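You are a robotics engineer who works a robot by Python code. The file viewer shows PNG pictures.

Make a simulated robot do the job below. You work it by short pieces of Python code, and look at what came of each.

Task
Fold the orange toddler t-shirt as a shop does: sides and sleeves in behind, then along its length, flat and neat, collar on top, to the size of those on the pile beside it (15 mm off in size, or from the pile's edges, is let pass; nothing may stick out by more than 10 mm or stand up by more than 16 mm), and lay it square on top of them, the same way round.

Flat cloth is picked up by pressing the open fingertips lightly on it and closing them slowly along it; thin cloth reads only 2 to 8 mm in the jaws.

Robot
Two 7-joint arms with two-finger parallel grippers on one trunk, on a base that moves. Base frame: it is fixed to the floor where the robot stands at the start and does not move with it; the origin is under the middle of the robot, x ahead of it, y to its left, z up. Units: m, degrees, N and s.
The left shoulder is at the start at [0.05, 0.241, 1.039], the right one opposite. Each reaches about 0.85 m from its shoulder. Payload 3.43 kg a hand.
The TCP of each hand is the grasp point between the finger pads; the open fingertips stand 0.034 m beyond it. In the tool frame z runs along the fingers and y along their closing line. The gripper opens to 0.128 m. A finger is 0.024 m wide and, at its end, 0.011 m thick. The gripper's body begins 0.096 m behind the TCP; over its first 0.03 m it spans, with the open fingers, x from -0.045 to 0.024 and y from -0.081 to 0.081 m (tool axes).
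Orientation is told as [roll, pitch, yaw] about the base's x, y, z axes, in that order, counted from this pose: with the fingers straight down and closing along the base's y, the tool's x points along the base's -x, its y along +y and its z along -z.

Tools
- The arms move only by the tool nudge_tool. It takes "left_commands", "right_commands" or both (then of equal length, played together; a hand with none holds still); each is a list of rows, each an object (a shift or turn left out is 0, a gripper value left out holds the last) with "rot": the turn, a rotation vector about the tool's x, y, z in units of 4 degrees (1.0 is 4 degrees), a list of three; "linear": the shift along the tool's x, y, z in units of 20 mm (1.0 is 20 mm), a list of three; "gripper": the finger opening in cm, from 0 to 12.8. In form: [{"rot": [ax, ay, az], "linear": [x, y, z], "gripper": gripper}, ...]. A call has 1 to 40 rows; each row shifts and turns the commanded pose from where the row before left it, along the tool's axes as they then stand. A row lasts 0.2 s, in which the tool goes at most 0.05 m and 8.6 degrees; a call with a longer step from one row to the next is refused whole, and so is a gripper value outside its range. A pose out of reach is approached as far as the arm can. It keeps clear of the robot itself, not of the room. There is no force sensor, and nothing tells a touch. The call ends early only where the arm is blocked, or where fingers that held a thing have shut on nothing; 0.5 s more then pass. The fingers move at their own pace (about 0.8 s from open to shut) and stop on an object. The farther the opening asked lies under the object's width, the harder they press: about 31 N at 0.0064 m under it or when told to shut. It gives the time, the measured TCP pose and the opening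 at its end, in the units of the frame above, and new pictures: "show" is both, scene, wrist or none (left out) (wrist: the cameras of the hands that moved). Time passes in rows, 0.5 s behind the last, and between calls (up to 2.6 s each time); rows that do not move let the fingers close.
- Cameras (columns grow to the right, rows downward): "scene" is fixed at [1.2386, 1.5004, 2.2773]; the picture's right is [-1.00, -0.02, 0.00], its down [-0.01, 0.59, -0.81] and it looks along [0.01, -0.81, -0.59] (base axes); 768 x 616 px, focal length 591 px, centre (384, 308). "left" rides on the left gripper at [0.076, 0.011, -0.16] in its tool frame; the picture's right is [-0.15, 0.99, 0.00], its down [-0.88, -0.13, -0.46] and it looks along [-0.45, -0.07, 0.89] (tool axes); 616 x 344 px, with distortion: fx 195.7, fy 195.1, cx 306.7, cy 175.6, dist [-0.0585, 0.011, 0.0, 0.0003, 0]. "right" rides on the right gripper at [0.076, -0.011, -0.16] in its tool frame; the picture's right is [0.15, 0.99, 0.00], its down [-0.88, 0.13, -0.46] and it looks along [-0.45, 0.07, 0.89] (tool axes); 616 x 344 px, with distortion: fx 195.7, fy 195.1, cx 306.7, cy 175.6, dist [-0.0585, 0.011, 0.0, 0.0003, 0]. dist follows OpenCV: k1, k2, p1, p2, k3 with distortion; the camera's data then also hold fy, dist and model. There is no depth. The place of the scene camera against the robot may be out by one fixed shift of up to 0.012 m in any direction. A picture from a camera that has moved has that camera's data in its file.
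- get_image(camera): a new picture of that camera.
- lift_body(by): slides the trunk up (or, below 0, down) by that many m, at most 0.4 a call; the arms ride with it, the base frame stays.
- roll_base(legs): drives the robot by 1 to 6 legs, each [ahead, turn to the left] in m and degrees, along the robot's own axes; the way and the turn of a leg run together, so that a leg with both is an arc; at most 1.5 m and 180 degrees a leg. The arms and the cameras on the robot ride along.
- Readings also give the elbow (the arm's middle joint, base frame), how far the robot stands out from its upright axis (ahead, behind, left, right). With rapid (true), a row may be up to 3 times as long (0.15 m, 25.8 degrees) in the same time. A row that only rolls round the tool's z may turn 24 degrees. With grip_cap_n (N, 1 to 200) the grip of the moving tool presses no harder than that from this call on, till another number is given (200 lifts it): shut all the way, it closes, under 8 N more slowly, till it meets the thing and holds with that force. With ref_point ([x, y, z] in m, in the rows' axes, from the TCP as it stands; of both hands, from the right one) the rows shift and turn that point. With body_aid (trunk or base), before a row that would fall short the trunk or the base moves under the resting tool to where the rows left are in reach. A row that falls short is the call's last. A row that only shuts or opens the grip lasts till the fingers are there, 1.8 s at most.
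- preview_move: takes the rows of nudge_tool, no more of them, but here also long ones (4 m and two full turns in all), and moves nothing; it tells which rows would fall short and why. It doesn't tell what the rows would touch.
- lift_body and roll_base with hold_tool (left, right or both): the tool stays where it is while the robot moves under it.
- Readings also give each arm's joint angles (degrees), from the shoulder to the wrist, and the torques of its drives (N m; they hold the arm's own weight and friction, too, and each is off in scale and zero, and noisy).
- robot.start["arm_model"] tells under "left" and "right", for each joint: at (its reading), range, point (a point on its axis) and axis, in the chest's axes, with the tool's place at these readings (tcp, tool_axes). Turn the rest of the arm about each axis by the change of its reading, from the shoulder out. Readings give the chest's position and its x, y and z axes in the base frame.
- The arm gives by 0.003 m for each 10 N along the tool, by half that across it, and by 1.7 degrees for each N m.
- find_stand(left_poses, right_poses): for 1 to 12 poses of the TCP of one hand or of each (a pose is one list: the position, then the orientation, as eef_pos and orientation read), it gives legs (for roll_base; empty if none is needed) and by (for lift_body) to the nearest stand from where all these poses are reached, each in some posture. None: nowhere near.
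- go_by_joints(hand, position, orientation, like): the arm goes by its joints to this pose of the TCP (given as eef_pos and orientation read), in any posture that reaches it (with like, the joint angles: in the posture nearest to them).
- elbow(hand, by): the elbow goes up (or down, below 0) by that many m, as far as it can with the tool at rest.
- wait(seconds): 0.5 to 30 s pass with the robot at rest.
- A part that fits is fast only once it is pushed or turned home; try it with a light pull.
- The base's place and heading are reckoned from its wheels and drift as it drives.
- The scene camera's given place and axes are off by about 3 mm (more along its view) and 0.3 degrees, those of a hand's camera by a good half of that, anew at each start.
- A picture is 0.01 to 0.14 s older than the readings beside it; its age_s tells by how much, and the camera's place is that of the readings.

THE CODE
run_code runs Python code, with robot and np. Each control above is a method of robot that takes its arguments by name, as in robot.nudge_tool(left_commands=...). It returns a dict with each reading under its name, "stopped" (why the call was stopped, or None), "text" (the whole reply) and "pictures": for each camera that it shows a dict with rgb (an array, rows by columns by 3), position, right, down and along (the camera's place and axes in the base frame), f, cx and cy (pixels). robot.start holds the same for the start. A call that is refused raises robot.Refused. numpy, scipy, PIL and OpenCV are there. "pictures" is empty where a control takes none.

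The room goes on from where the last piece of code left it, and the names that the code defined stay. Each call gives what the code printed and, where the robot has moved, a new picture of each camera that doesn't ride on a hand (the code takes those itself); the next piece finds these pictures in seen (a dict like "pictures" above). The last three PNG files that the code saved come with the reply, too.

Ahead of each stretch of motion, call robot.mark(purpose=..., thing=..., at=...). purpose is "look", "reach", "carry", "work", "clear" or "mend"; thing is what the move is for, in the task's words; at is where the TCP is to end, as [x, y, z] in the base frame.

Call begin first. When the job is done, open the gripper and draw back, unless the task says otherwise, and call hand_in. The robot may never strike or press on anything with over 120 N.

Request:
begin()

```text
The code runs in /workdir/runs/start0.
t: 0.0
left_eef_pos: [0.3715, 0.2371, 1.1012]
left_orientation: [-0.1, 0.0, 0.1]
left_width: 0.1279
left_joint angles: [155.4, 41.8, -121.7, 95.9, -43.6, 103.0, -134.0]
left_joint torques: [7.18, -4.71, 4.2, -4.99, 0.07, -0.04, -0.01]
left_elbow: [0.16, 0.435, 1.255]
right_eef_pos: [0.4333, -0.0788, 1.1012]
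right_orientation: [0.0, 0.0, -0.1]
right_width: 0.1279
right_joint angles: [144.8, 13.6, -117.9, 73.8, -37.2, 97.2, -130.1]
right_joint torques: [12.4, 2.08, 3.87, -4.96, 0.17, 0.19, -0.13]
right_elbow: [0.234, -0.297, 1.284]
trunk travel left (down, up): [-0.211, 0.191]
robot x, y, heading: [0.0006, 0.0016, -0.1]
stands out: [0.48, 0.28, 0.51, 0.37]
chest position: [-0.0, 0.0, 1.0393]
chest axes: [[1.0, 0.0, 0.0], [0.0, 1.0, 0.0], [0.0, 0.0, 1.0]]
at 0 s; pictures: scene
```

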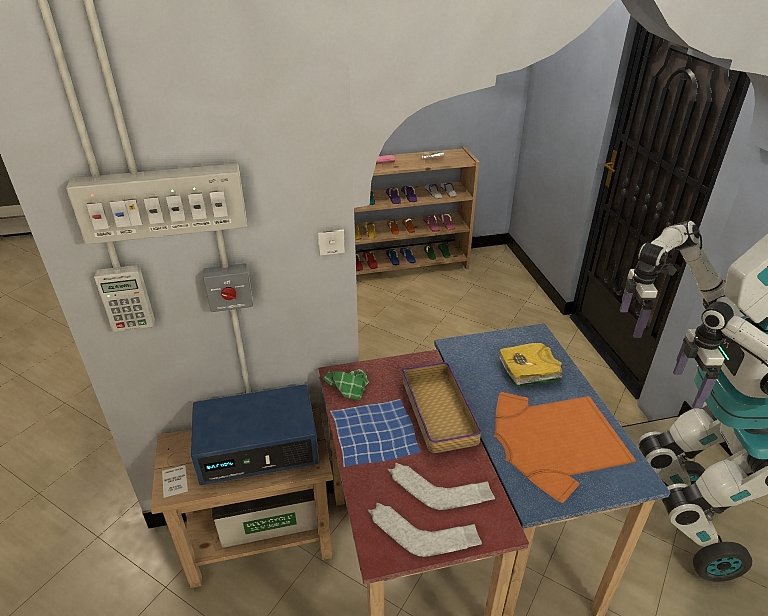

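```python
from PIL import Image
import cv2, json
print(robot.start.keys())
print(robot.start['text'])
print(json.dumps(robot.start['arm_model'],default=str)[:4000])
P={}
for c in ['scene','left','right']:
    r=robot.get_image(camera=c)
    P[c]=r['pictures'][c]
    print(c,{k:v for k,v in P[c].items() if k!='rgb'})
im=Image.fromarray(P['scene']['rgb']).crop((420,300,690,550)).resize((1080,1000),Image.LANCZOS); im.save('a.png')
Image.fromarray(P['left']['rgb']).resize((1232,688),Image.LANCZOS).save('b.png')
Image.fromarray(P['right']['rgb']).resize((1232,688),Image.LANCZOS).save('c.png')
```

```text
dict_keys(['stopped', 'text', 't', 'left_eef_pos', 'left_orientation', 'left_width', 'left_joint angles', 'left_joint torques', 'left_elbow', 'right_eef_pos', 'right_orientation', 'right_width', 'right_joint angles', 'right_joint torques', 'right_elbow', 'trunk travel left (down, up)', 'robot x, y, heading', 'stands out', 'chest position', 'chest axes', 'pictures', 'arm_model'])
t: 0.0
left_eef_pos: [0.3715, 0.2371, 1.1012]
left_orientation: [-0.1, 0.0, 0.1]
left_width: 0.1279
left_joint angles: [155.4, 41.8, -121.7, 95.9, -43.6, 103.0, -134.0]
left_joint torques: [7.18, -4.71, 4.2, -4.99, 0.07, -0.04, -0.01]
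left_elbow: [0.16, 0.435, 1.255]
right_eef_pos: [0.4333, -0.0788, 1.1012]
right_orientation: [0.0, 0.0, -0.1]
right_width: 0.1279
right_joint angles: [144.8, 13.6, -117.9, 73.8, -37.2, 97.2, -130.1]
right_joint torques: [12.4, 2.08, 3.87, -4.96, 0.17, 0.19, -0.13]
right_elbow: [0.234, -0.297, 1.284]
trunk travel left (down, up): [-0.211, 0.191]
robot x, y, heading: [0.0006, 0.0016, -0.1]
stands out: [0.48, 0.28, 0.51, 0.37]
chest position: [-0.0, 0.0, 1.0393]
chest axes: [[1.0, 0.0, 0.0], [0.0, 1.0, 0.0], [0.0, 0.0, 1.0]]
{"left": {"at": [155.43, 41.82, -121.73, 95.9, -43.6, 102.99, -134.03], "range": [[-66.0, 170.0], [-23.0, 147.0], [-147.0, 147.0], [2.0, 144.0], [-164.0, 164.0], [-115.0, 115.0], [-172.0, 172.0]], "point": [[0.05, 0.1768, 0.0], [0.05, 0.2412, 0.0], [0.0788, 0.3032, 0.063], [0.1603, 0.4352, 0.2161], [0.2331, 0.38, 0.2518], [0.3715, 0.2374, 0.2979], [0.3715, 0.2373, 0.2429]], "axis": [[0.0, -1.0, 0.0], [-0.9095, 0.0, 0.4158], [-0.3099, -0.6667, -0.6778], [0.6277, 0.392, -0.6725], [-0.6785, 0.6991, -0.2258], [0.7178, 0.6963, -0.001], [0.0, 0.0014, 1.0]], "slides": [false, false, false, false, false, false, false], "tcp": [0.3715, 0.2371, 0.0619], "tool_axes": [[-1.0, -0.0018, 0.0], [-0.0018, 1.0, -0.0014], [0.0, -0.0014, -1.0]]}, "right": {"at": [144.83, 13.65, -117.95, 73.81, -37.16, 97.22, -130.06], "range": [[-66.0, 170.0], [-23.0, 147.0], [-147.0, 147.0], [2.0, 144.0], [-164.0, 164.0], [-115.0, 115.0], [-172.0, 172.0]], "point": [[0.05, -0.1767, 0.0], [0.05, -0.2411, 0.0], [0.1021, -0.2631, 0.0739], [0.2336, -0.2971, 0.2443], [0.3029, -0.2336, 0.2722], [0.4333, -0.0789, 0.2979], [0.4333, -0.0789, 0.2429]], "axis": [[0.0, -1.0, 0.0], [0.8175, 0.0, -0.5759], [0.5597, -0.2359, 0.7944], [-0.6585, 0.4554, 0.5992], [0.6393, 0.7586, 0.1259], [-0.7647, 0.6444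, 0.0], [0.0002, 0.0001, -1.0]], "slides": [false, false, false, false, false, false, false], "tcp": [0.4333, -0.0788, 0.0619], "tool_axes": [[-1.0, 0.0011, -0.0002], [0.0011, 1.0, 0.0001], [0.0002, 0.0001, -1.0]]}}
scene {'position': array([1.2386, 1.5004, 2.2773]), 'right': array([-0.9998, -0.018 ,  0.    ]), 'down': array([-0.0106,  0.5853, -0.8107]), 'along': array([ 0.0146, -0.8106, -0.5854]), 'f': 591.1, 'cx': 384.0, 'cy': 308.0, 'age_s': 0.054}
left {'position': array([0.2954, 0.2475, 1.2613]), 'right': array([1.444e-01, 9.895e-01, 4.000e-04]), 'down': array([ 0.8803, -0.1286,  0.4567]), 'along': array([ 0.452 , -0.0656, -0.8896]), 'f': 195.7, 'cx': 306.7, 'cy': 175.6, 'fy': 195.1, 'dist': array([-0.0585,  0.011 ,  0.    ,  0.0003,  0.    ]), 'model': 'radial', 'age_s': 0.023}
right {'position': array([ 0.358 , -0.0897,  1.2596]), 'right': array([-0.146 ,  0.9893,  0.0015]), 'down': array([0.8799, 0.1292, 0.4573]), 'along': array([ 0.4521,  0.068 , -0.8893]), 'f': 195.7, 'cx': 306.7, 'cy': 175.6, 'fy': 195.1, 'dist': array([-0.0585,  0.011 ,  0.    ,  0.0003,  0.    ]), 'model': 'radial', 'age_s': 0.046}
at 0 s; pictures: a.png, b.png, c.png
```

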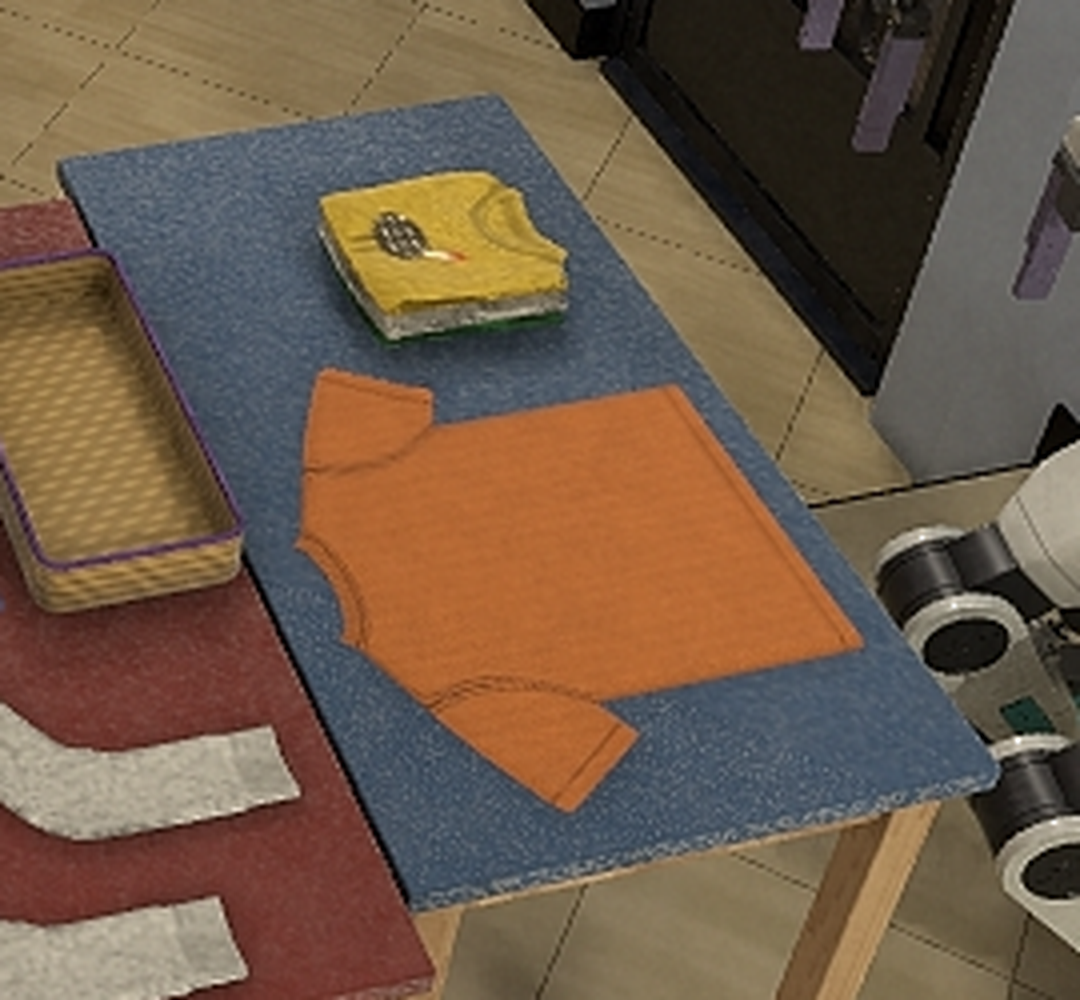

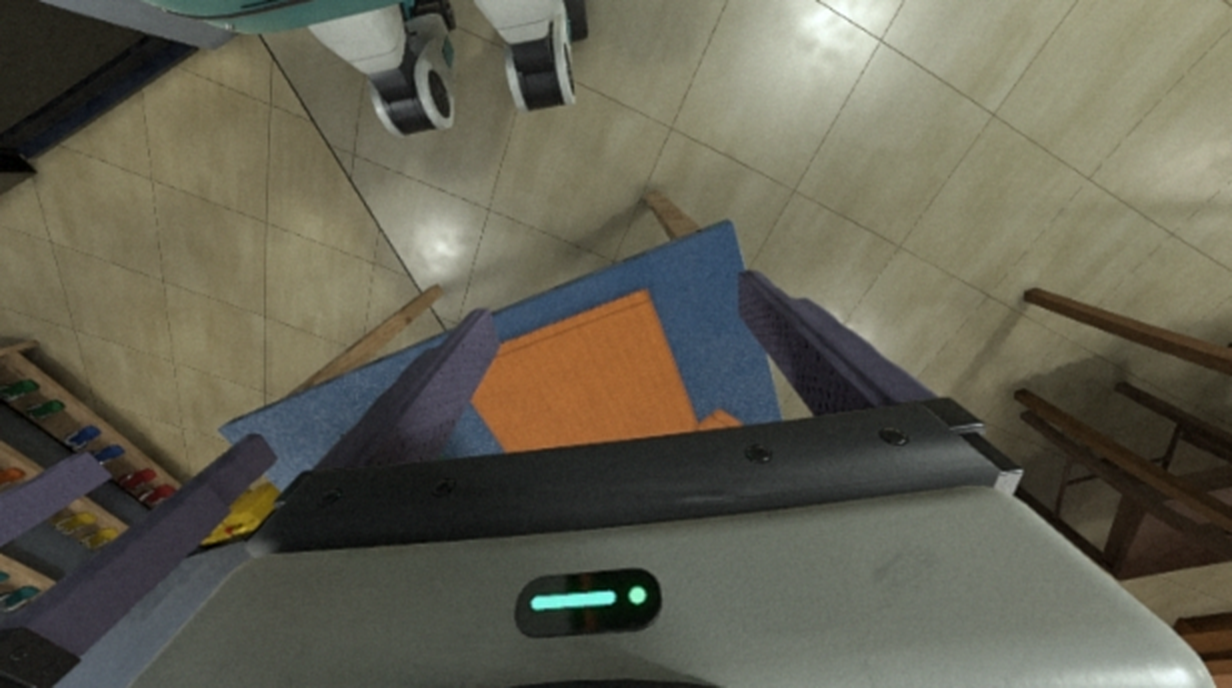

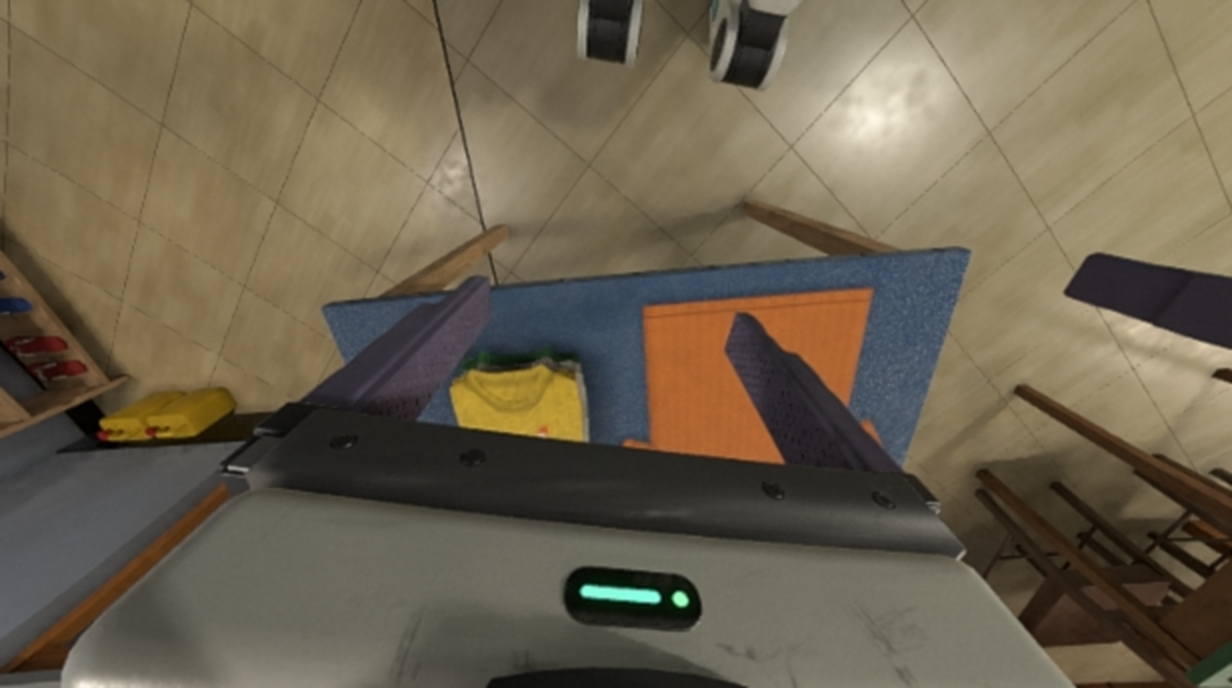

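```python
def ray(p,u,v):
    if 'dist' in p:
        K=np.array([[p['f'],0,p['cx']],[0,p['fy'],p['cy']],[0,0,1]])
        xy=cv2.undistortPointsIter(np.array([[[u,v]]],float),K,np.array(p['dist'],float),None,None,(3,100,1e-9))[0,0]
    else:
        xy=np.array([(u-p['cx'])/p['f'],(v-p['cy'])/p['f']])
    d=p['along']+xy[0]*p['right']+xy[1]*p['down']
    return np.array(p['position']),d/np.linalg.norm(d)
def onz(p,u,v,z):
    o,d=ray(p,u,v); return o+d*(z-o[2])/d[2]
def proj(p,X):
    X=np.atleast_2d(X)-p['position']
    z=X@p['along']; x=X@p['right']/z; y=X@p['down']/z
    if 'dist' in p:
        k1,k2,p1,p2,k3=p['dist']; r2=x*x+y*y; s=1+k1*r2+k2*r2**2+k3*r2**3
        x,y=x*s+2*p1*x*y+p2*(r2+2*x*x), y*s+p1*(r2+2*y*y)+2*p2*x*y
    out=np.stack([p['cx']+p['f']*x,p['cy']+p.get('fy',p['f'])*y],1)
    out[z<=0.01]=-1e4
    return out
def tri(obs):
    A=np.zeros((3,3));b=np.zeros(3)
    R=[ray(*o) for o in obs]
    for o,d in R:
        M=np.eye(3)-np.outer(d,d);A+=M;b+=M@o
    X=np.linalg.solve(A,b)
    return X,[round(float(np.linalg.norm(np.cross(X-o,d))),4) for o,d in R]
S=lambda x,y:(P['scene'],420+(x+.5)/4-.5,300+(y+.5)/4-.5)
L=lambda x,y:(P['left'],(x+.5)/2-.5,(y+.5)/2-.5)
R_=lambda x,y:(P['right'],(x+.5)/2-.5,(y+.5)/2-.5)
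np.set_printoptions(precision=4,suppress=True)
print('hemL',tri([S(864,645),L(648,290),R_(873,289)]),tri([L(648,290),R_(873,289)]))
print('hemR',tri([S(678,384),R_(644,305)]))
print('tblL',tri([S(1000,775),L(731,220),R_(970,250)]),tri([L(731,220),R_(970,250)]))
print('tblR',tri([S(497,95),L(220,430),R_(323,304)]),tri([L(220,430),R_(323,304)]))
```

```text
hemL (array([0.4601, 0.2611, 0.7905]), [0.0087, 0.0085, 0.0011]) (array([0.4602, 0.2684, 0.7785]), [0.0015, 0.0015])
hemR (array([ 0.5306, -0.0301,  0.7925]), [0.0076, 0.0076])
tblL (array([0.3916, 0.3713, 0.7807]), [0.0072, 0.0076, 0.0007]) (array([0.3897, 0.3778, 0.7733]), [0.0032, 0.0032])
tblR (array([ 0.6003, -0.4709,  0.7671]), [0.0138, 0.0027, 0.0113]) (array([ 0.5885, -0.4479,  0.7799]), [0.0012, 0.0012])
at 0 s; pictures: none, as the robot has not moved
```

```python
def rect(p,z,x0=0.3,x1=1.1,y0=-0.55,y1=0.55,res=0.001,org=np.zeros(2),ang=0,grid=0.05):
    # picture up = +a, left = +b
    a=np.arange(x1,x0,-res);b=np.arange(y1,y0,-res)
    A,B=np.meshgrid(a,b,indexing='ij')
    c,s=np.cos(np.radians(ang)),np.sin(np.radians(ang))
    X=np.stack([org[0]+c*A-s*B,org[1]+s*A+c*B,np.full_like(A,z)],-1).reshape(-1,3)
    uv=proj(p,X).reshape(A.shape+(2,)).astype(np.float32)
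    im=cv2.remap(np.ascontiguousarray(p['rgb']),uv[...,0],uv[...,1],cv2.INTER_CUBIC)
    if grid:
        ov=im.copy()
        for g in np.arange(np.ceil(x0/grid)*grid,x1,grid):
            r=int(round((x1-g)/res));cv2.line(ov,(0,r),(im.shape[1],r),(255,255,255),1);cv2.putText(im,'%.2f'%g,(0,r-2),0,.4,(255,255,0),1);cv2.putText(ov,'%.2f'%g,(0,r-2),0,.4,(255,255,0),1)
        for g in np.arange(np.ceil(y0/grid)*grid,y1,grid):
            r=int(round((y1-g)/res));cv2.line(ov,(r,0),(r,im.shape[0]),(255,255,255),1);cv2.putText(im,'%.2f'%g,(r+1,10),0,.4,(255,255,0),1);cv2.putText(ov,'%.2f'%g,(r+1,10),0,.4,(255,255,0),1)
        im=cv2.addWeighted(im,.75,ov,.25,0)
    return im
def avg(c,n=6):
    ps=[robot.get_image(camera=c)['pictures'][c] for i in range(n)]
    p=dict(ps[-1]);p['rgb']=np.mean([q['rgb'] for q in ps],0).astype(np.uint8);return p
P0={c:avg(c) for c in P}
for c,n in zip(P0,'abc'):
    Image.fromarray(rect(P0[c],0.778)).save(n+'.png')
```

```text
at 0 s; pictures: a.png, b.png, c.png
```

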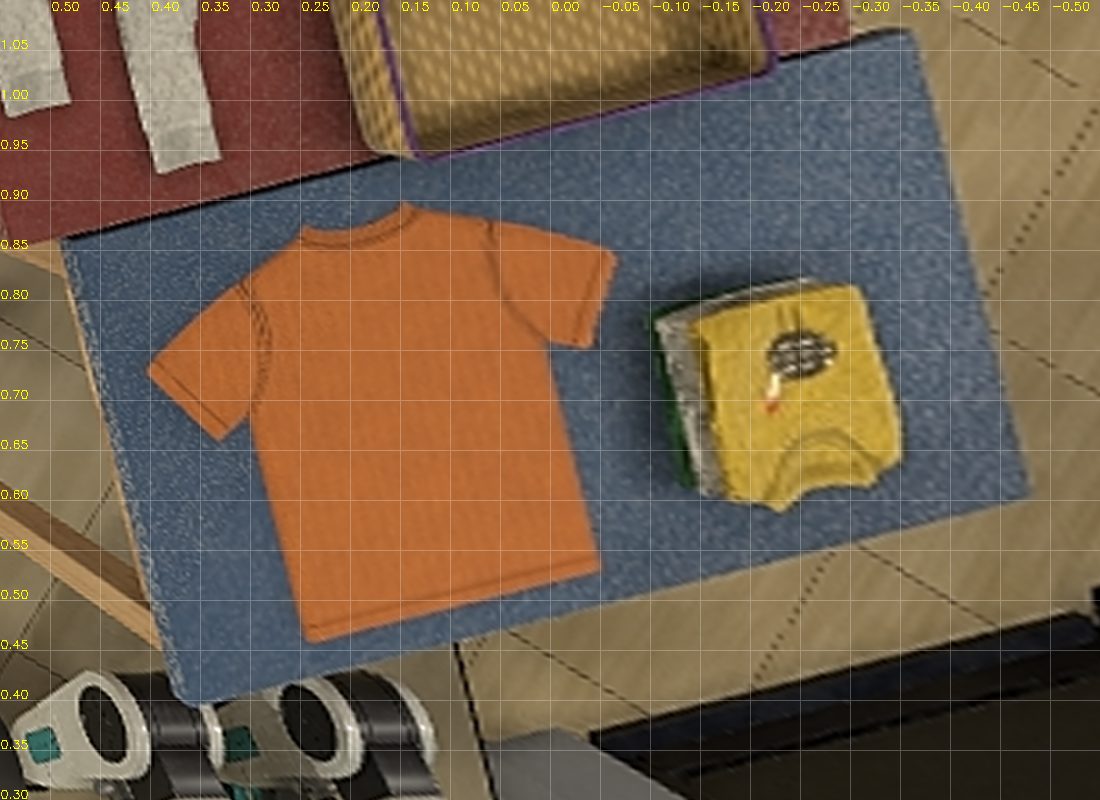

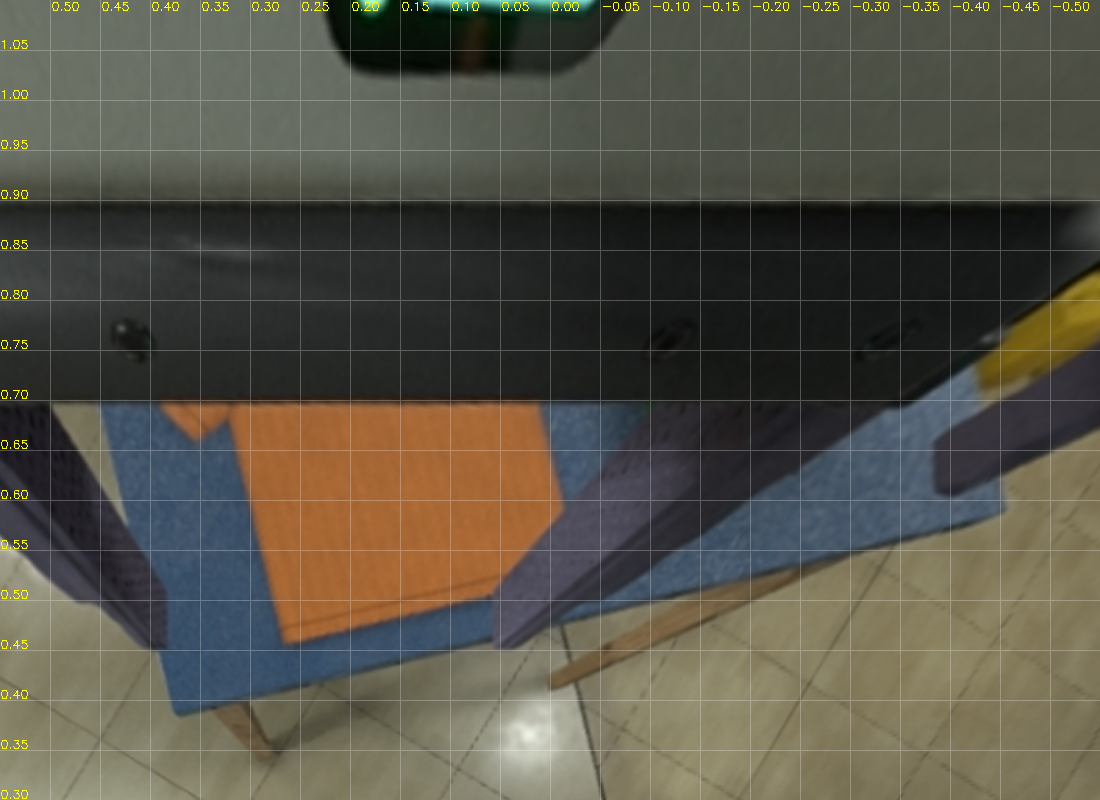

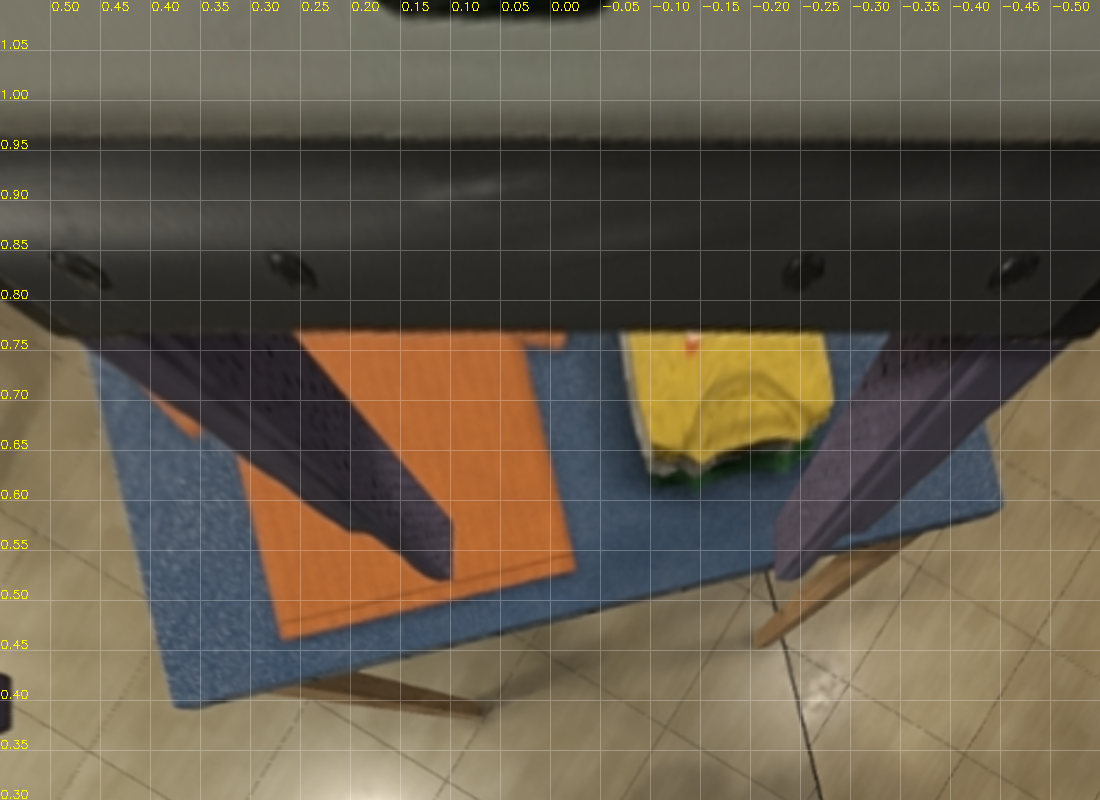

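```python
from scipy.optimize import least_squares
ZT=0.778
def orange(rgb):
    f=rgb.astype(float); return (f[...,0]-f[...,2])
# points seen by hand cameras (base frame) vs scene rectified
hand=np.array([[0.4595,0.267],[0.5295,-0.026],[0.661,0.353],[0.7515,0.026],[0.5915,-0.453]])
scn=np.array([[0.458,0.244],[0.530,-0.050],[0.659,0.330],[0.755,0.003],[0.605,-0.480]])
print(hand-scn)
SH=np.array([-0.001,0.0235,0.])
def fixs(p):
    q=dict(p);q['position']=np.array(p['position'])+SH;return q
ANG=np.degrees(np.arctan2(0.070,0.293));print(ANG)
ORG=(hand[0]+hand[1])/2;print(ORG)
Image.fromarray(rect(fixs(P0['scene']),ZT,-0.1,0.5,-0.65,0.35,0.0008,ORG,ANG)).save('a.png')
Image.fromarray(rect(P0['right'],ZT,-0.1,0.5,-0.65,0.35,0.0008,ORG,ANG)).save('b.png')
Image.fromarray(P0['scene']['rgb']).crop((560,200,768,616)).resize((624,1248),Image.LANCZOS).save('c.png')
```

```text
[[ 0.0015  0.023 ]
 [-0.0005  0.024 ]
 [ 0.002   0.023 ]
 [-0.0035  0.023 ]
 [-0.0135  0.027 ]]
13.436551089305896
[0.4945 0.1205]
at 0 s; pictures: a.png, b.png, c.png
```

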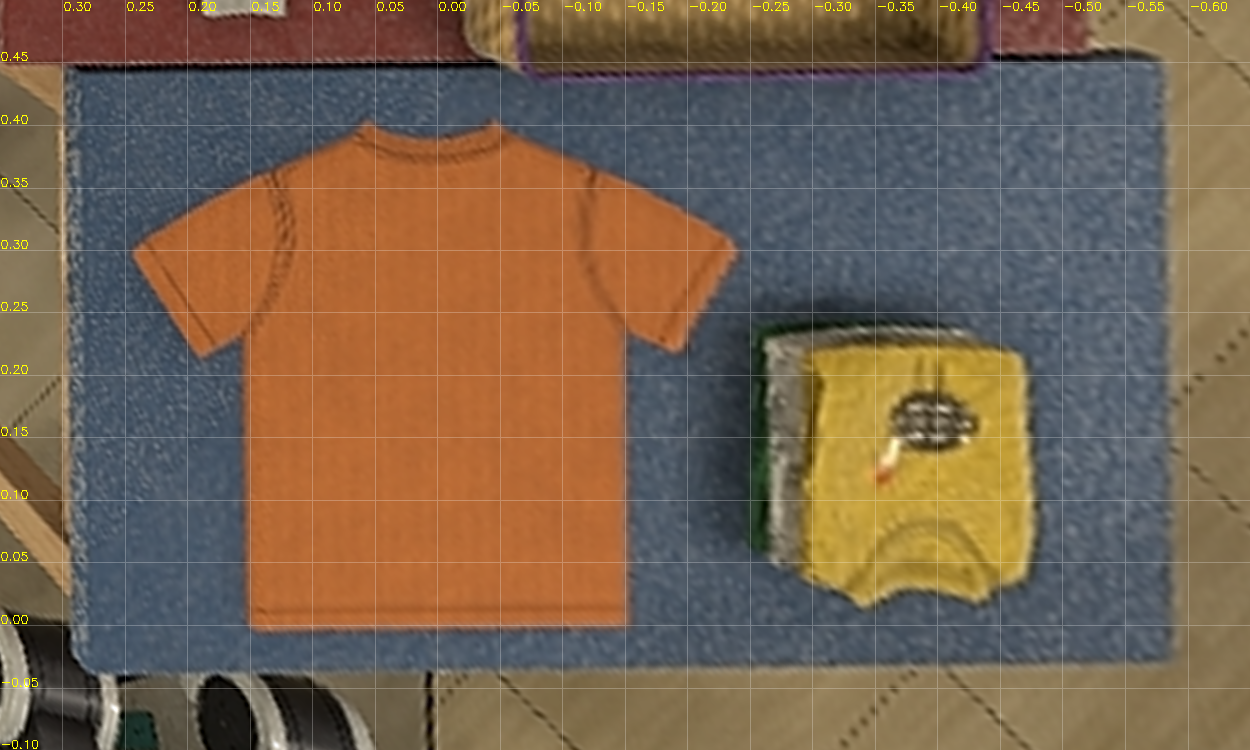

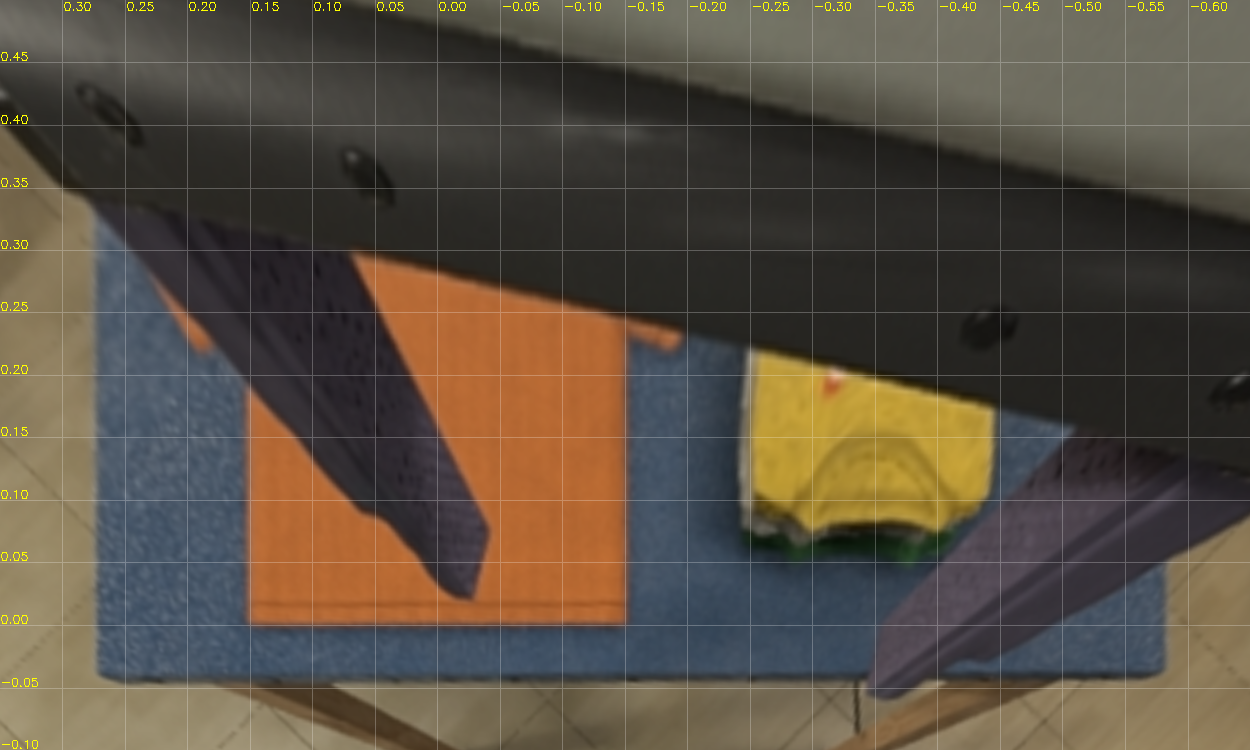

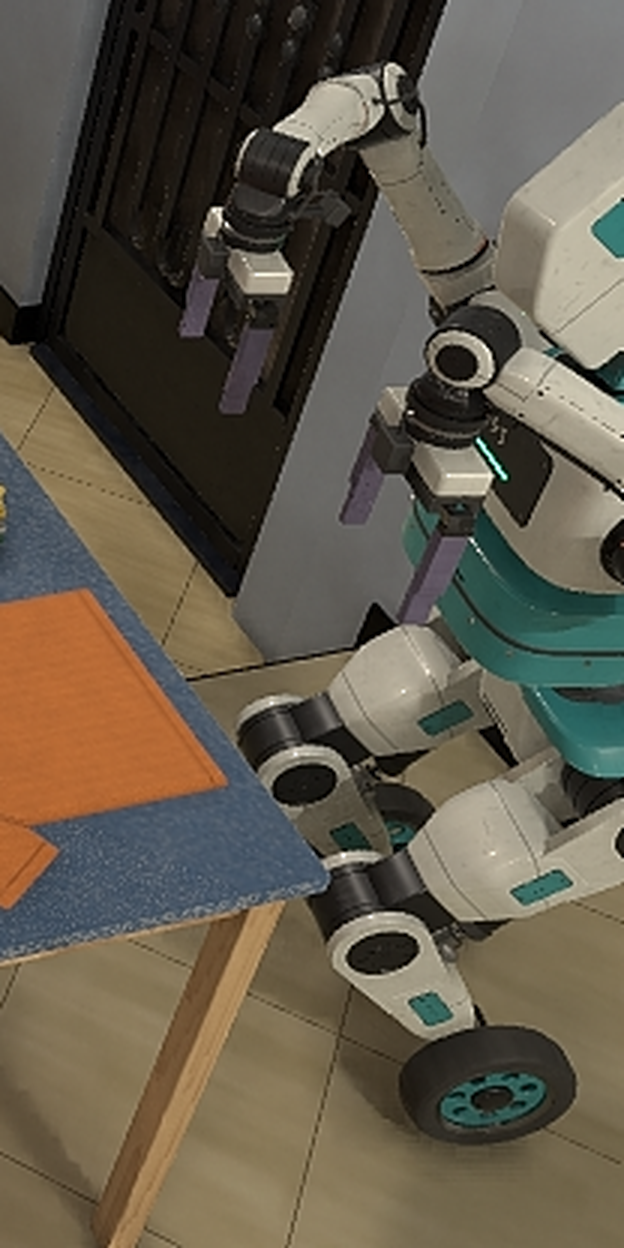

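```python
ca,sa=np.cos(np.radians(ANG)),np.sin(np.radians(ANG))
RT=np.array([[ca,-sa,0],[sa,ca,0],[0,0,1]])
def T2B(p): return RT@np.array(p,float)+np.array([ORG[0],ORG[1],0])
def B2T(p): return RT.T@(np.array(p,float)-np.array([ORG[0],ORG[1],0]))
sc=fixs(P0['scene'])
S3=lambda x,y:(sc,560+(x+.5)/3-.5,200+(y+.5)/3-.5)
S4=lambda x,y:(sc,420+(x+.5)/4-.5,300+(y+.5)/4-.5)
print('Lknee',tri([L(540,100),R_(745,82)]),'Rknee',tri([L(412,126),R_(608,58)]))
print('Lknee hub',tri([S3(381,952),L(568,62)]))
print('tbl leg foot L',B2T(onz(*L(650,195),0)),B2T(onz(*R_(747,205),0)),'R',B2T(onz(*R_(503,230),0)))
for u,v in [(130,5),(160,20),(220,28),(300,22),(380,10),(420,0)]:
    print('teal',[onz(*L(u,v),z) for z in (0.75,0.85,0.95)])
for u,v in [(405,550),(440,610),(480,670),(520,690)]:
    print('scene teal',[onz(*S3(u,v),z) for z in (0.70,0.8,0.9)])
# pile
def rp(p,z,a,b): return p,*proj(p,T2B([a,b,z]))[0]
for nm,s,r in [('tipL',(0.016,-0.340),(0.074,-0.293)),('tipR',(0.02,-0.436),(0.076,-0.402)),('flame',(0.118,-0.356),(0.192,-0.316)),('neck',(0.082,-0.390),(0.152,-0.350))]:
    X,e=tri([rp(sc,ZT,*s),rp(P0['right'],ZT,*r)]);print(nm,B2T(X),e)
Image.fromarray(rect(sc,0.822,0,0.3,-0.5,-0.18,0.0004,ORG,ANG,0.02)).save('a.png')
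Image.fromarray(rect(P0['right'],0.822,0,0.3,-0.5,-0.18,0.0004,ORG,ANG,0.02)).save('b.png')
Image.fromarray(P0['left']['rgb']).crop((0,0,320,110)).resize((1280,440),Image.LANCZOS).save('c.png')
```

```text
Lknee (array([0.1931, 0.1279, 0.4247]), [0.009, 0.009]) Rknee (array([ 0.1949, -0.1232,  0.423 ]), [0.0089, 0.0089])
Lknee hub (array([0.1281, 0.18  , 0.36  ]), [0.0084, 0.0084])
tbl leg foot L [-0.0189  0.23    0.    ] [-0.0064  0.2239  0.    ] R [ 0.0026 -0.5374  0.    ]
teal [array([ 0.0684, -0.2406,  0.75  ]), array([ 0.1128, -0.1451,  0.85  ]), array([ 0.1572, -0.0497,  0.95  ])]
teal [array([ 0.0843, -0.2175,  0.75  ]), array([ 0.1256, -0.1265,  0.85  ]), array([ 0.1669, -0.0356,  0.95  ])]
teal [array([ 0.1013, -0.1563,  0.75  ]), array([ 0.1393, -0.0773,  0.85  ]), array([0.1772, 0.0017, 0.95  ])]
teal [array([ 0.112 , -0.0659,  0.75  ]), array([ 0.1479, -0.0046,  0.85  ]), array([0.1837, 0.0567, 0.95  ])]
teal [array([0.1176, 0.0243, 0.75  ]), array([0.1524, 0.068 , 0.85  ]), array([0.1872, 0.1116, 0.95  ])]
teal [array([0.1169, 0.0693, 0.75  ]), array([0.1518, 0.1042, 0.85  ]), array([0.1867, 0.139 , 0.95  ])]
scene teal [array([ 0.0638, -0.1852,  0.7   ]), array([ 0.1382, -0.0769,  0.8   ]), array([0.2126, 0.0315, 0.9   ])]
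scene teal [array([ 0.0645, -0.0769,  0.7   ]), array([0.1388, 0.0246, 0.8   ]), array([0.2132, 0.1261, 0.9   ])]
scene teal [array([0.0591, 0.0234, 0.7   ]), array([0.1339, 0.1185, 0.8   ]), array([0.2086, 0.2136, 0.9   ])]
scene teal [array([0.0259, 0.0546, 0.7   ]), array([0.1027, 0.1478, 0.8   ]), array([0.1796, 0.2409, 0.9   ])]
tipL [ 0.05   -0.2839  0.8283] [0.0039, 0.0039]
tipR [ 0.0523 -0.3819  0.825 ] [0.0023, 0.0023]
flame [ 0.151  -0.3006  0.8312] [0.0004, 0.0004]
neck [ 0.1163 -0.3319  0.8312] [0.0015, 0.0015]
at 0 s; pictures: a.png, b.png, c.png
```

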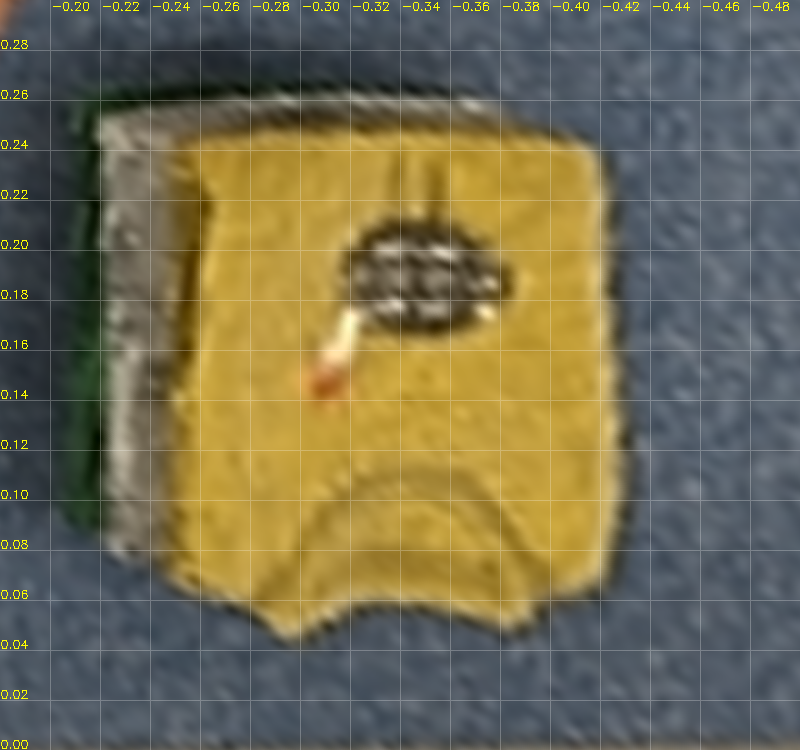

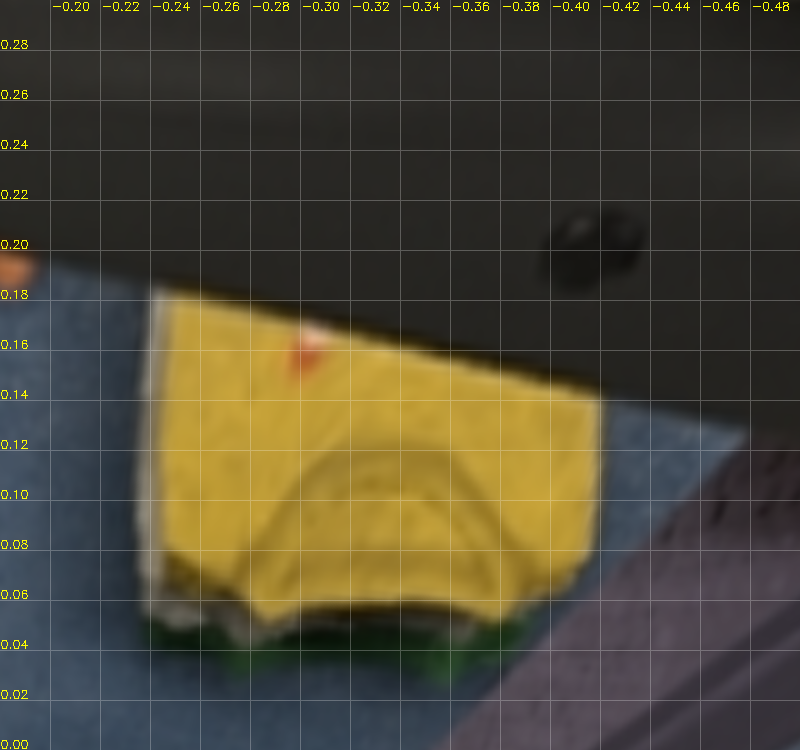

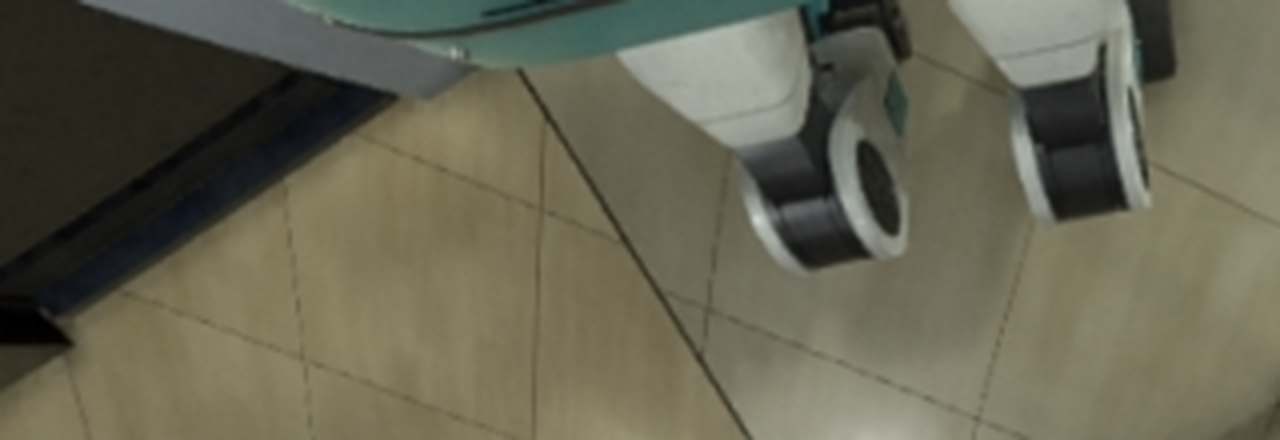

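```python
from scipy.spatial.transform import Rotation as Rot
AM=robot.start['arm_model']
R0=np.diag([-1.,1,-1])
def rpy2R(o): return Rot.from_euler('xyz',o,degrees=True).as_matrix()@R0
def R2rpy(R): return Rot.from_matrix(R@R0).as_euler('xyz',degrees=True)
def TR(roll=0,pitch=0,yaw=0):
    # table-frame tool orientation: yaw about z first, then pitch about b, then roll about a
    return RT@Rot.from_euler('zyx',[yaw,pitch,roll],degrees=True).as_matrix()@R0
def fk(h,q):
    m=AM[h];R=np.eye(3);t=np.zeros(3);pts=[]
    for i in range(7):
        p=np.array(m['point'][i]);ax=np.array(m['axis'][i]);ax=ax/np.linalg.norm(ax)
        pts.append(R@p+t)
        Ri=Rot.from_rotvec(ax*np.radians(q[i]-m['at'][i])).as_matrix()
        t=t+R@(p-Ri@p);R=R@Ri
    return R@np.array(m['tcp'])+t,R@np.array(m['tool_axes']).T,np.array(pts)
def ik(h,p,R,chest,hd,q0=None):
    m=AM[h];C=Rot.from_euler('z',hd,degrees=True).as_matrix()
    pl=C.T@(p-chest);Rl=C.T@R;q0=np.array(m['at'] if q0 is None else q0,float);rg=np.array(m['range'])
    def f(q):
        a,b,_=fk(h,q);return np.r_[(a-pl)*1000,Rot.from_matrix(b@Rl.T).as_rotvec()*300,(q-q0)*0.01]
    s=least_squares(f,np.clip(q0,rg[:,0]+3.1,rg[:,1]-3.1),bounds=(rg[:,0]+3,rg[:,1]-3))
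    return s.x,np.linalg.norm(s.fun[:6]),fk(h,s.x)[2]@C.T+chest
def tipT(a,b,z,R): return T2B([a,b,z])-R[:,2]*0.034
for zc in (1.039,1.12):
  chest=np.array([0.26,0,zc]);ql=qr=None
  for nm,l,r,roll in [('Lpick',(0.28,0.215,ZT),(0.015,0.14,ZT),0),('Lmid',(0.28,0.09,ZT+.11),(0.015,0.09,ZT+.05),15),('Lend',(0.28,-0.04,ZT+.012),(0.015,0.035,ZT+.012),35),('Rpick',(0.28,-0.215,ZT),(0.015,-0.14,ZT),0),('Rend',(0.28,0.04,ZT+.012),(0.015,-0.035,ZT+.012),-35)]:
    R=TR(roll)
    ql,el,pl=ik('left',tipT(*l,R),R,chest,0,ql);qr,er,pr=ik('right',tipT(*r,R),R,chest,0,qr)
    print(zc,nm,R[:,2],ql.round(),round(el,1),qr.round(),round(er,1),np.linalg.norm(pl[5]-pl[1]).round(3),np.linalg.norm(pr[5]-pr[1]).round(3))
```

```text
1.039 Lpick [ 0.  0. -1.] [ 130.   59. -142.   97.  -72.   72. -141.] 0.0 [ 92. -20. -90.  91. -89.  81. -82.] 73.8 0.435 0.455
1.039 Lmid [-0.0601  0.2517 -0.9659] [ 132.   29. -134.   88.  -61.   87. -126.] 0.0 [ 94. -15. -84.  97. -88.  80. -80.] 0.0 0.467 0.434
1.039 Lend [-0.1333  0.5579 -0.8192] [ 108.   -8. -135.   55.  -62.   97. -119.] 0.0 [  79.   11.  -87.  120. -102.   61.  -84.] 0.0 0.559 0.338
1.039 Rpick [ 0.  0. -1.] [ 105.   -8. -122.   49.  -56.   76. -119.] 0.0 [ 94.  15. -91. 123. -87.  88. -86.] 0.0 0.572 0.326
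1.039 Rend [ 0.1333 -0.5579 -0.8192] [ 107.   63. -117.   97.  -54.   55. -148.] 0.0 [ 93. -20. -94.  92. -82. 112. -81.] 62.3 0.434 0.454
1.12 Lpick [ 0.  0. -1.] [ 119.   57. -144.   95.  -76.   61. -140.] 0.0 [  67.  -20.  -90.   89. -112.   89.  -86.] 70.5 0.441 0.463
1.12 Lmid [-0.0601  0.2517 -0.9659] [ 124.   29. -136.   91.  -66.   78. -121.] 0.0 [  69.  -16.  -83.   98. -110.   90.  -84.] 0.0 0.455 0.432
1.12 Lend [-0.1333  0.5579 -0.8192] [  98.  -10. -138.   50.  -66.   91. -117.] 0.0 [  56.   12.  -83.  117. -118.   69.  -95.] 0.0 0.569 0.354
1.12 Rpick [ 0.  0. -1.] [  96.   -9. -124.   46.  -60.   70. -118.] 0.0 [  70.   16.  -88.  121. -108.   97.  -89.] 0.0 0.576 0.334
1.12 Rend [ 0.1333 -0.5579 -0.8192] [  94.   61. -116.   94.  -56.   47. -154.] 0.0 [ 78. -20. -99.  89. -98. 112. -82.] 61.4 0.446 0.464
at 0 s; pictures: none, as the robot has not moved
```

```python
def evalstand(a0,b0,hd,zc,roll=30,af=0.275,an=0.015,pitchf=0):
    chest=T2B([a0,b0,zc]);ql=qr=None;out=[]
    for nm,l,r,ro in [('Lpick',(af,0.21,ZT),(an,0.137,ZT),0),('Lend',(af,-0.04,ZT+.012),(an,0.035,ZT+.012),roll)]:
        R=TR(ro);Rf=TR(ro,pitchf)
        ql,el,pl=ik('left',tipT(*l,Rf),Rf,chest,ANG+hd,ql);qr,er,pr=ik('right',tipT(*r,R),R,chest,ANG+hd,qr)
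        out.append((nm,ql.round().tolist(),round(el),qr.round().tolist(),round(er),float(np.linalg.norm(pl[5]-pl[1]).round(3))))
    return out
for a0,hd,zc in [(-0.24,0,1.039),(-0.26,0,1.039),(-0.24,0,1.1),(-0.26,-6,1.039),(-0.28,-8,1.039)]:
    print(a0,hd,zc)
    for o in evalstand(a0,0,hd,zc):print('  ',o)
print('pitch');
for o in evalstand(-0.27,0,0,1.039,35,pitchf=-12):print('  ',o)
print(TR(0,-12)[:,2])
```

```text
-0.24 0 1.039
   ('Lpick', [118.0, 31.0, -131.0, 88.0, -63.0, 67.0, -137.0], 0, [127.0, -20.0, -111.0, 98.0, -53.0, 56.0, -81.0], 0, 0.466)
   ('Lend', [89.0, -20.0, -90.0, 42.0, -106.0, 112.0, -121.0], 34, [119.0, 25.0, -119.0, 139.0, -98.0, 32.0, -64.0], 0, 0.583)
-0.26 0 1.039
   ('Lpick', [116.0, 29.0, -131.0, 82.0, -62.0, 68.0, -140.0], 0, [128.0, -20.0, -114.0, 95.0, -50.0, 56.0, -85.0], 0, 0.486)
   ('Lend', [89.0, -20.0, -90.0, 40.0, -107.0, 110.0, -124.0], 43, [125.0, 22.0, -126.0, 136.0, -90.0, 24.0, -71.0], 0, 0.587)
-0.24 0 1.1
   ('Lpick', [111.0, 30.0, -133.0, 87.0, -67.0, 61.0, -136.0], 0, [111.0, -20.0, -112.0, 97.0, -72.0, 60.0, -72.0], 0, 0.469)
   ('Lend', [81.0, -20.0, -90.0, 42.0, -113.0, 108.0, -121.0], 36, [99.0, 28.0, -116.0, 137.0, -116.0, 42.0, -62.0], 0, 0.585)
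-0.26 -6 1.039
   ('Lpick', [120.0, 38.0, -134.0, 90.0, -64.0, 68.0, -137.0], 0, [111.0, -20.0, -102.0, 91.0, -70.0, 72.0, -80.0], 0, 0.461)
   ('Lend', [89.0, -20.0, -91.0, 31.0, -107.0, 112.0, -126.0], 15, [102.0, 26.0, -105.0, 131.0, -92.0, 46.0, -80.0], 0, 0.598)
-0.28 -8 1.039
   ('Lpick', [120.0, 39.0, -135.0, 86.0, -64.0, 68.0, -139.0], 0, [99.0, -20.0, -95.0, 86.0, -81.0, 83.0, -83.0], 0, 0.473)
   ('Lend', [89.0, -20.0, -90.0, 26.0, -110.0, 111.0, -130.0], 16, [88.0, 26.0, -91.0, 125.0, -94.0, 60.0, -88.0], 0, 0.604)
pitch
   ('Lpick', [120.0, 33.0, -133.0, 95.0, -76.0, 57.0, -128.0], 0, [128.0, -20.0, -115.0, 94.0, -49.0, 55.0, -88.0], 0, 0.44)
   ('Lend', [86.0, -20.0, -90.0, 47.0, -120.0, 111.0, -122.0], 36, [119.0, 29.0, -125.0, 136.0, -95.0, 24.0, -74.0], 0, 0.574)
[ 0.2022  0.0483 -0.9781]
at 0 s; pictures: none, as the robot has not moved
```

```python
import time
t0=time.time()
def reach_ok(h,wl):
    # wl: wrist in chest frame; best shoulder-abduction margin over elbow circle
    sgn=1 if h=='left' else -1
    d=wl-np.array([0.05,0.2412*sgn,0]);D=np.linalg.norm(d);l1,l2=0.3107,0.3007
    if D>0.603: return -99*(D-0.603)*10
    al=np.degrees(np.arccos(np.clip((l1*l1+D*D-l2*l2)/(2*l1*D),-1,1)))
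    ab=np.degrees(np.arcsin(d[1]*sgn/D))
    return min(ab+al+21,(0.603-D)*1000)
def wr(a,b,z,ro): 
    R=TR(ro);return T2B([a,b,z])-R[:,2]*0.27
def score(a0,b0,hd,poses,zc=1.06):
    C=Rot.from_euler('z',ANG+hd,degrees=True).as_matrix();ch=T2B([a0,b0,zc])
    return [reach_ok(h,C.T@(wr(*p)-ch)) for h,p in poses]
def posesL(ro): return [('left',(.275,.21,ZT,0)),('right',(.015,.137,ZT,0)),('left',(.275,-.04,ZT+.012,ro)),('right',(.015,.035,ZT+.012,ro))]
def posesR(ro): return [('left',(.275,-.21,ZT,0)),('right',(.015,-.137,ZT,0)),('left',(.275,.04,ZT+.012,-ro)),('right',(.015,-.035,ZT+.012,-ro))]
for nm,ps in [('L30',posesL(30)),('LR30',posesL(30)+posesR(30)),('LR20',posesL(20)+posesR(20))]:
  print(nm)
  for hd in (0,-7,-13,-20,-30,-40):
    best=None
    for a0 in np.arange(-0.32,-0.2,0.01):
      if a0+0.125*np.cos(np.radians(hd))+0.16*abs(np.sin(np.radians(hd)))>-0.075: continue
      for b0 in np.arange(-0.12,0.16,0.01):
        s=score(a0,b0,hd,ps)
        if best is None or min(s)>best[0]: best=(min(s),a0,b0,s)
    print(hd,np.round(best[:3],2),np.round(best[3]))
print(time.time()-t0)
```

```text
L30
0 [-0.12 -0.21 -0.  ] [60.  2. -0. 48.]
-7 [-2.13 -0.23  0.02] [67.  1. -2. 48.]
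-13 [-2.11 -0.25  0.03] [73. -2. -2. 44.]
-20 [-0.19 -0.3  -0.11] [95. -0. 40.  9.]
-30 [-0.74 -0.32 -0.07] [106.  -1.  48.   5.]
-40 [-2.57 -0.31 -0.06] [125.  -2.  65.  -3.]
LR30
0 [-3.23 -0.21 -0.03] [65. -3. -3. 41. -3. 50. 60.  3.]
-7 [-4.73 -0.23 -0.01] [71. -5.  2. 41. -5. 50. 66.  2.]
-13 [-6.01 -0.24  0.01] [77. -6.  7. 40. -3. 48. 72.  1.]
-20 [-6.4  -0.25  0.04] [84. -6. 12. 39. -3. 47. 78.  1.]
-30 [-7.99 -0.27  0.08] [93. -8. 19. 35. -5. 41. 87. -1.]
-40 [-8.34 -0.28  0.13] [101.  -8.  19.  29.  -8.  34.  95.  -2.]
LR20
0 [-3.23 -0.21 -0.03] [65. -3.  7. 32. -3. 50. 53. 10.]
-7 [-4.73 -0.23 -0.01] [71. -5. 12. 32. -5. 50. 60. 10.]
-13 [-6.01 -0.24  0.01] [77. -6. 18. 31. -3. 48. 65.  9.]
-20 [-6.4  -0.25  0.04] [84. -6. 22. 30. -3. 47. 71.  8.]
-30 [-7.99 -0.27  0.08] [93. -8. 30. 27. -5. 41. 80.  6.]
-40 [-8.34 -0.28  0.13] [101.  -8.  37.  23.  -8.  34.  87.   5.]
0.7999436855316162
at 0 s; pictures: none, as the robot has not moved
```

```python
robot.mark(purpose='reach',thing='orange t-shirt',at=T2B([0.12,0.237,1.10]).round(3).tolist())
r=robot.roll_base(legs=[[0,13.5],[0.258,0]])
print(r['text'])
ST=r
P1={c:avg(c,4) for c in P}
Image.fromarray(rect(P1['left'],ZT,-0.1,0.5,-0.65,0.35,0.0008,ORG,ANG)).save('a.png')
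Image.fromarray(rect(P1['right'],ZT,-0.1,0.5,-0.65,0.35,0.0008,ORG,ANG)).save('b.png')
print(B2T([*r['robot x, y, heading'][:2],0]))
```

```text
t: 2.9
left_eef_pos: [0.5608, 0.376, 1.1011]
left_orientation: [-0.1, 0.0, 13.3]
left_width: 0.1279
left_joint angles: [155.3, 41.8, -121.6, 95.8, -43.6, 103.0, -134.0]
left_joint torques: [7.5, -4.04, 4.28, -4.99, 0.07, -0.06, 0.01]
left_elbow: [0.31, 0.521, 1.255]
right_eef_pos: [0.6928, 0.0827, 1.1008]
right_orientation: [0.0, 0.0, 13.1]
right_width: 0.1279
right_joint angles: [144.8, 13.6, -117.9, 73.8, -37.2, 97.2, -130.0]
right_joint torques: [12.8, 2.5, 3.91, -4.93, 0.24, 0.2, -0.17]
right_elbow: [0.548, -0.175, 1.283]
trunk travel left (down, up): [-0.211, 0.191]
robot x, y, heading: [0.2506, 0.0617, 13.2]
stands out: [0.48, 0.28, 0.51, 0.37]
chest position: [0.2527, 0.0607, 1.0393]
chest axes: [[0.9737, 0.2277, -0.0002], [-0.2277, 0.9737, 0.0], [0.0002, 0.0001, 1.0]]
[-0.2509 -0.0005  0.    ]
at 3 s; pictures: scene, a.png, b.png
```

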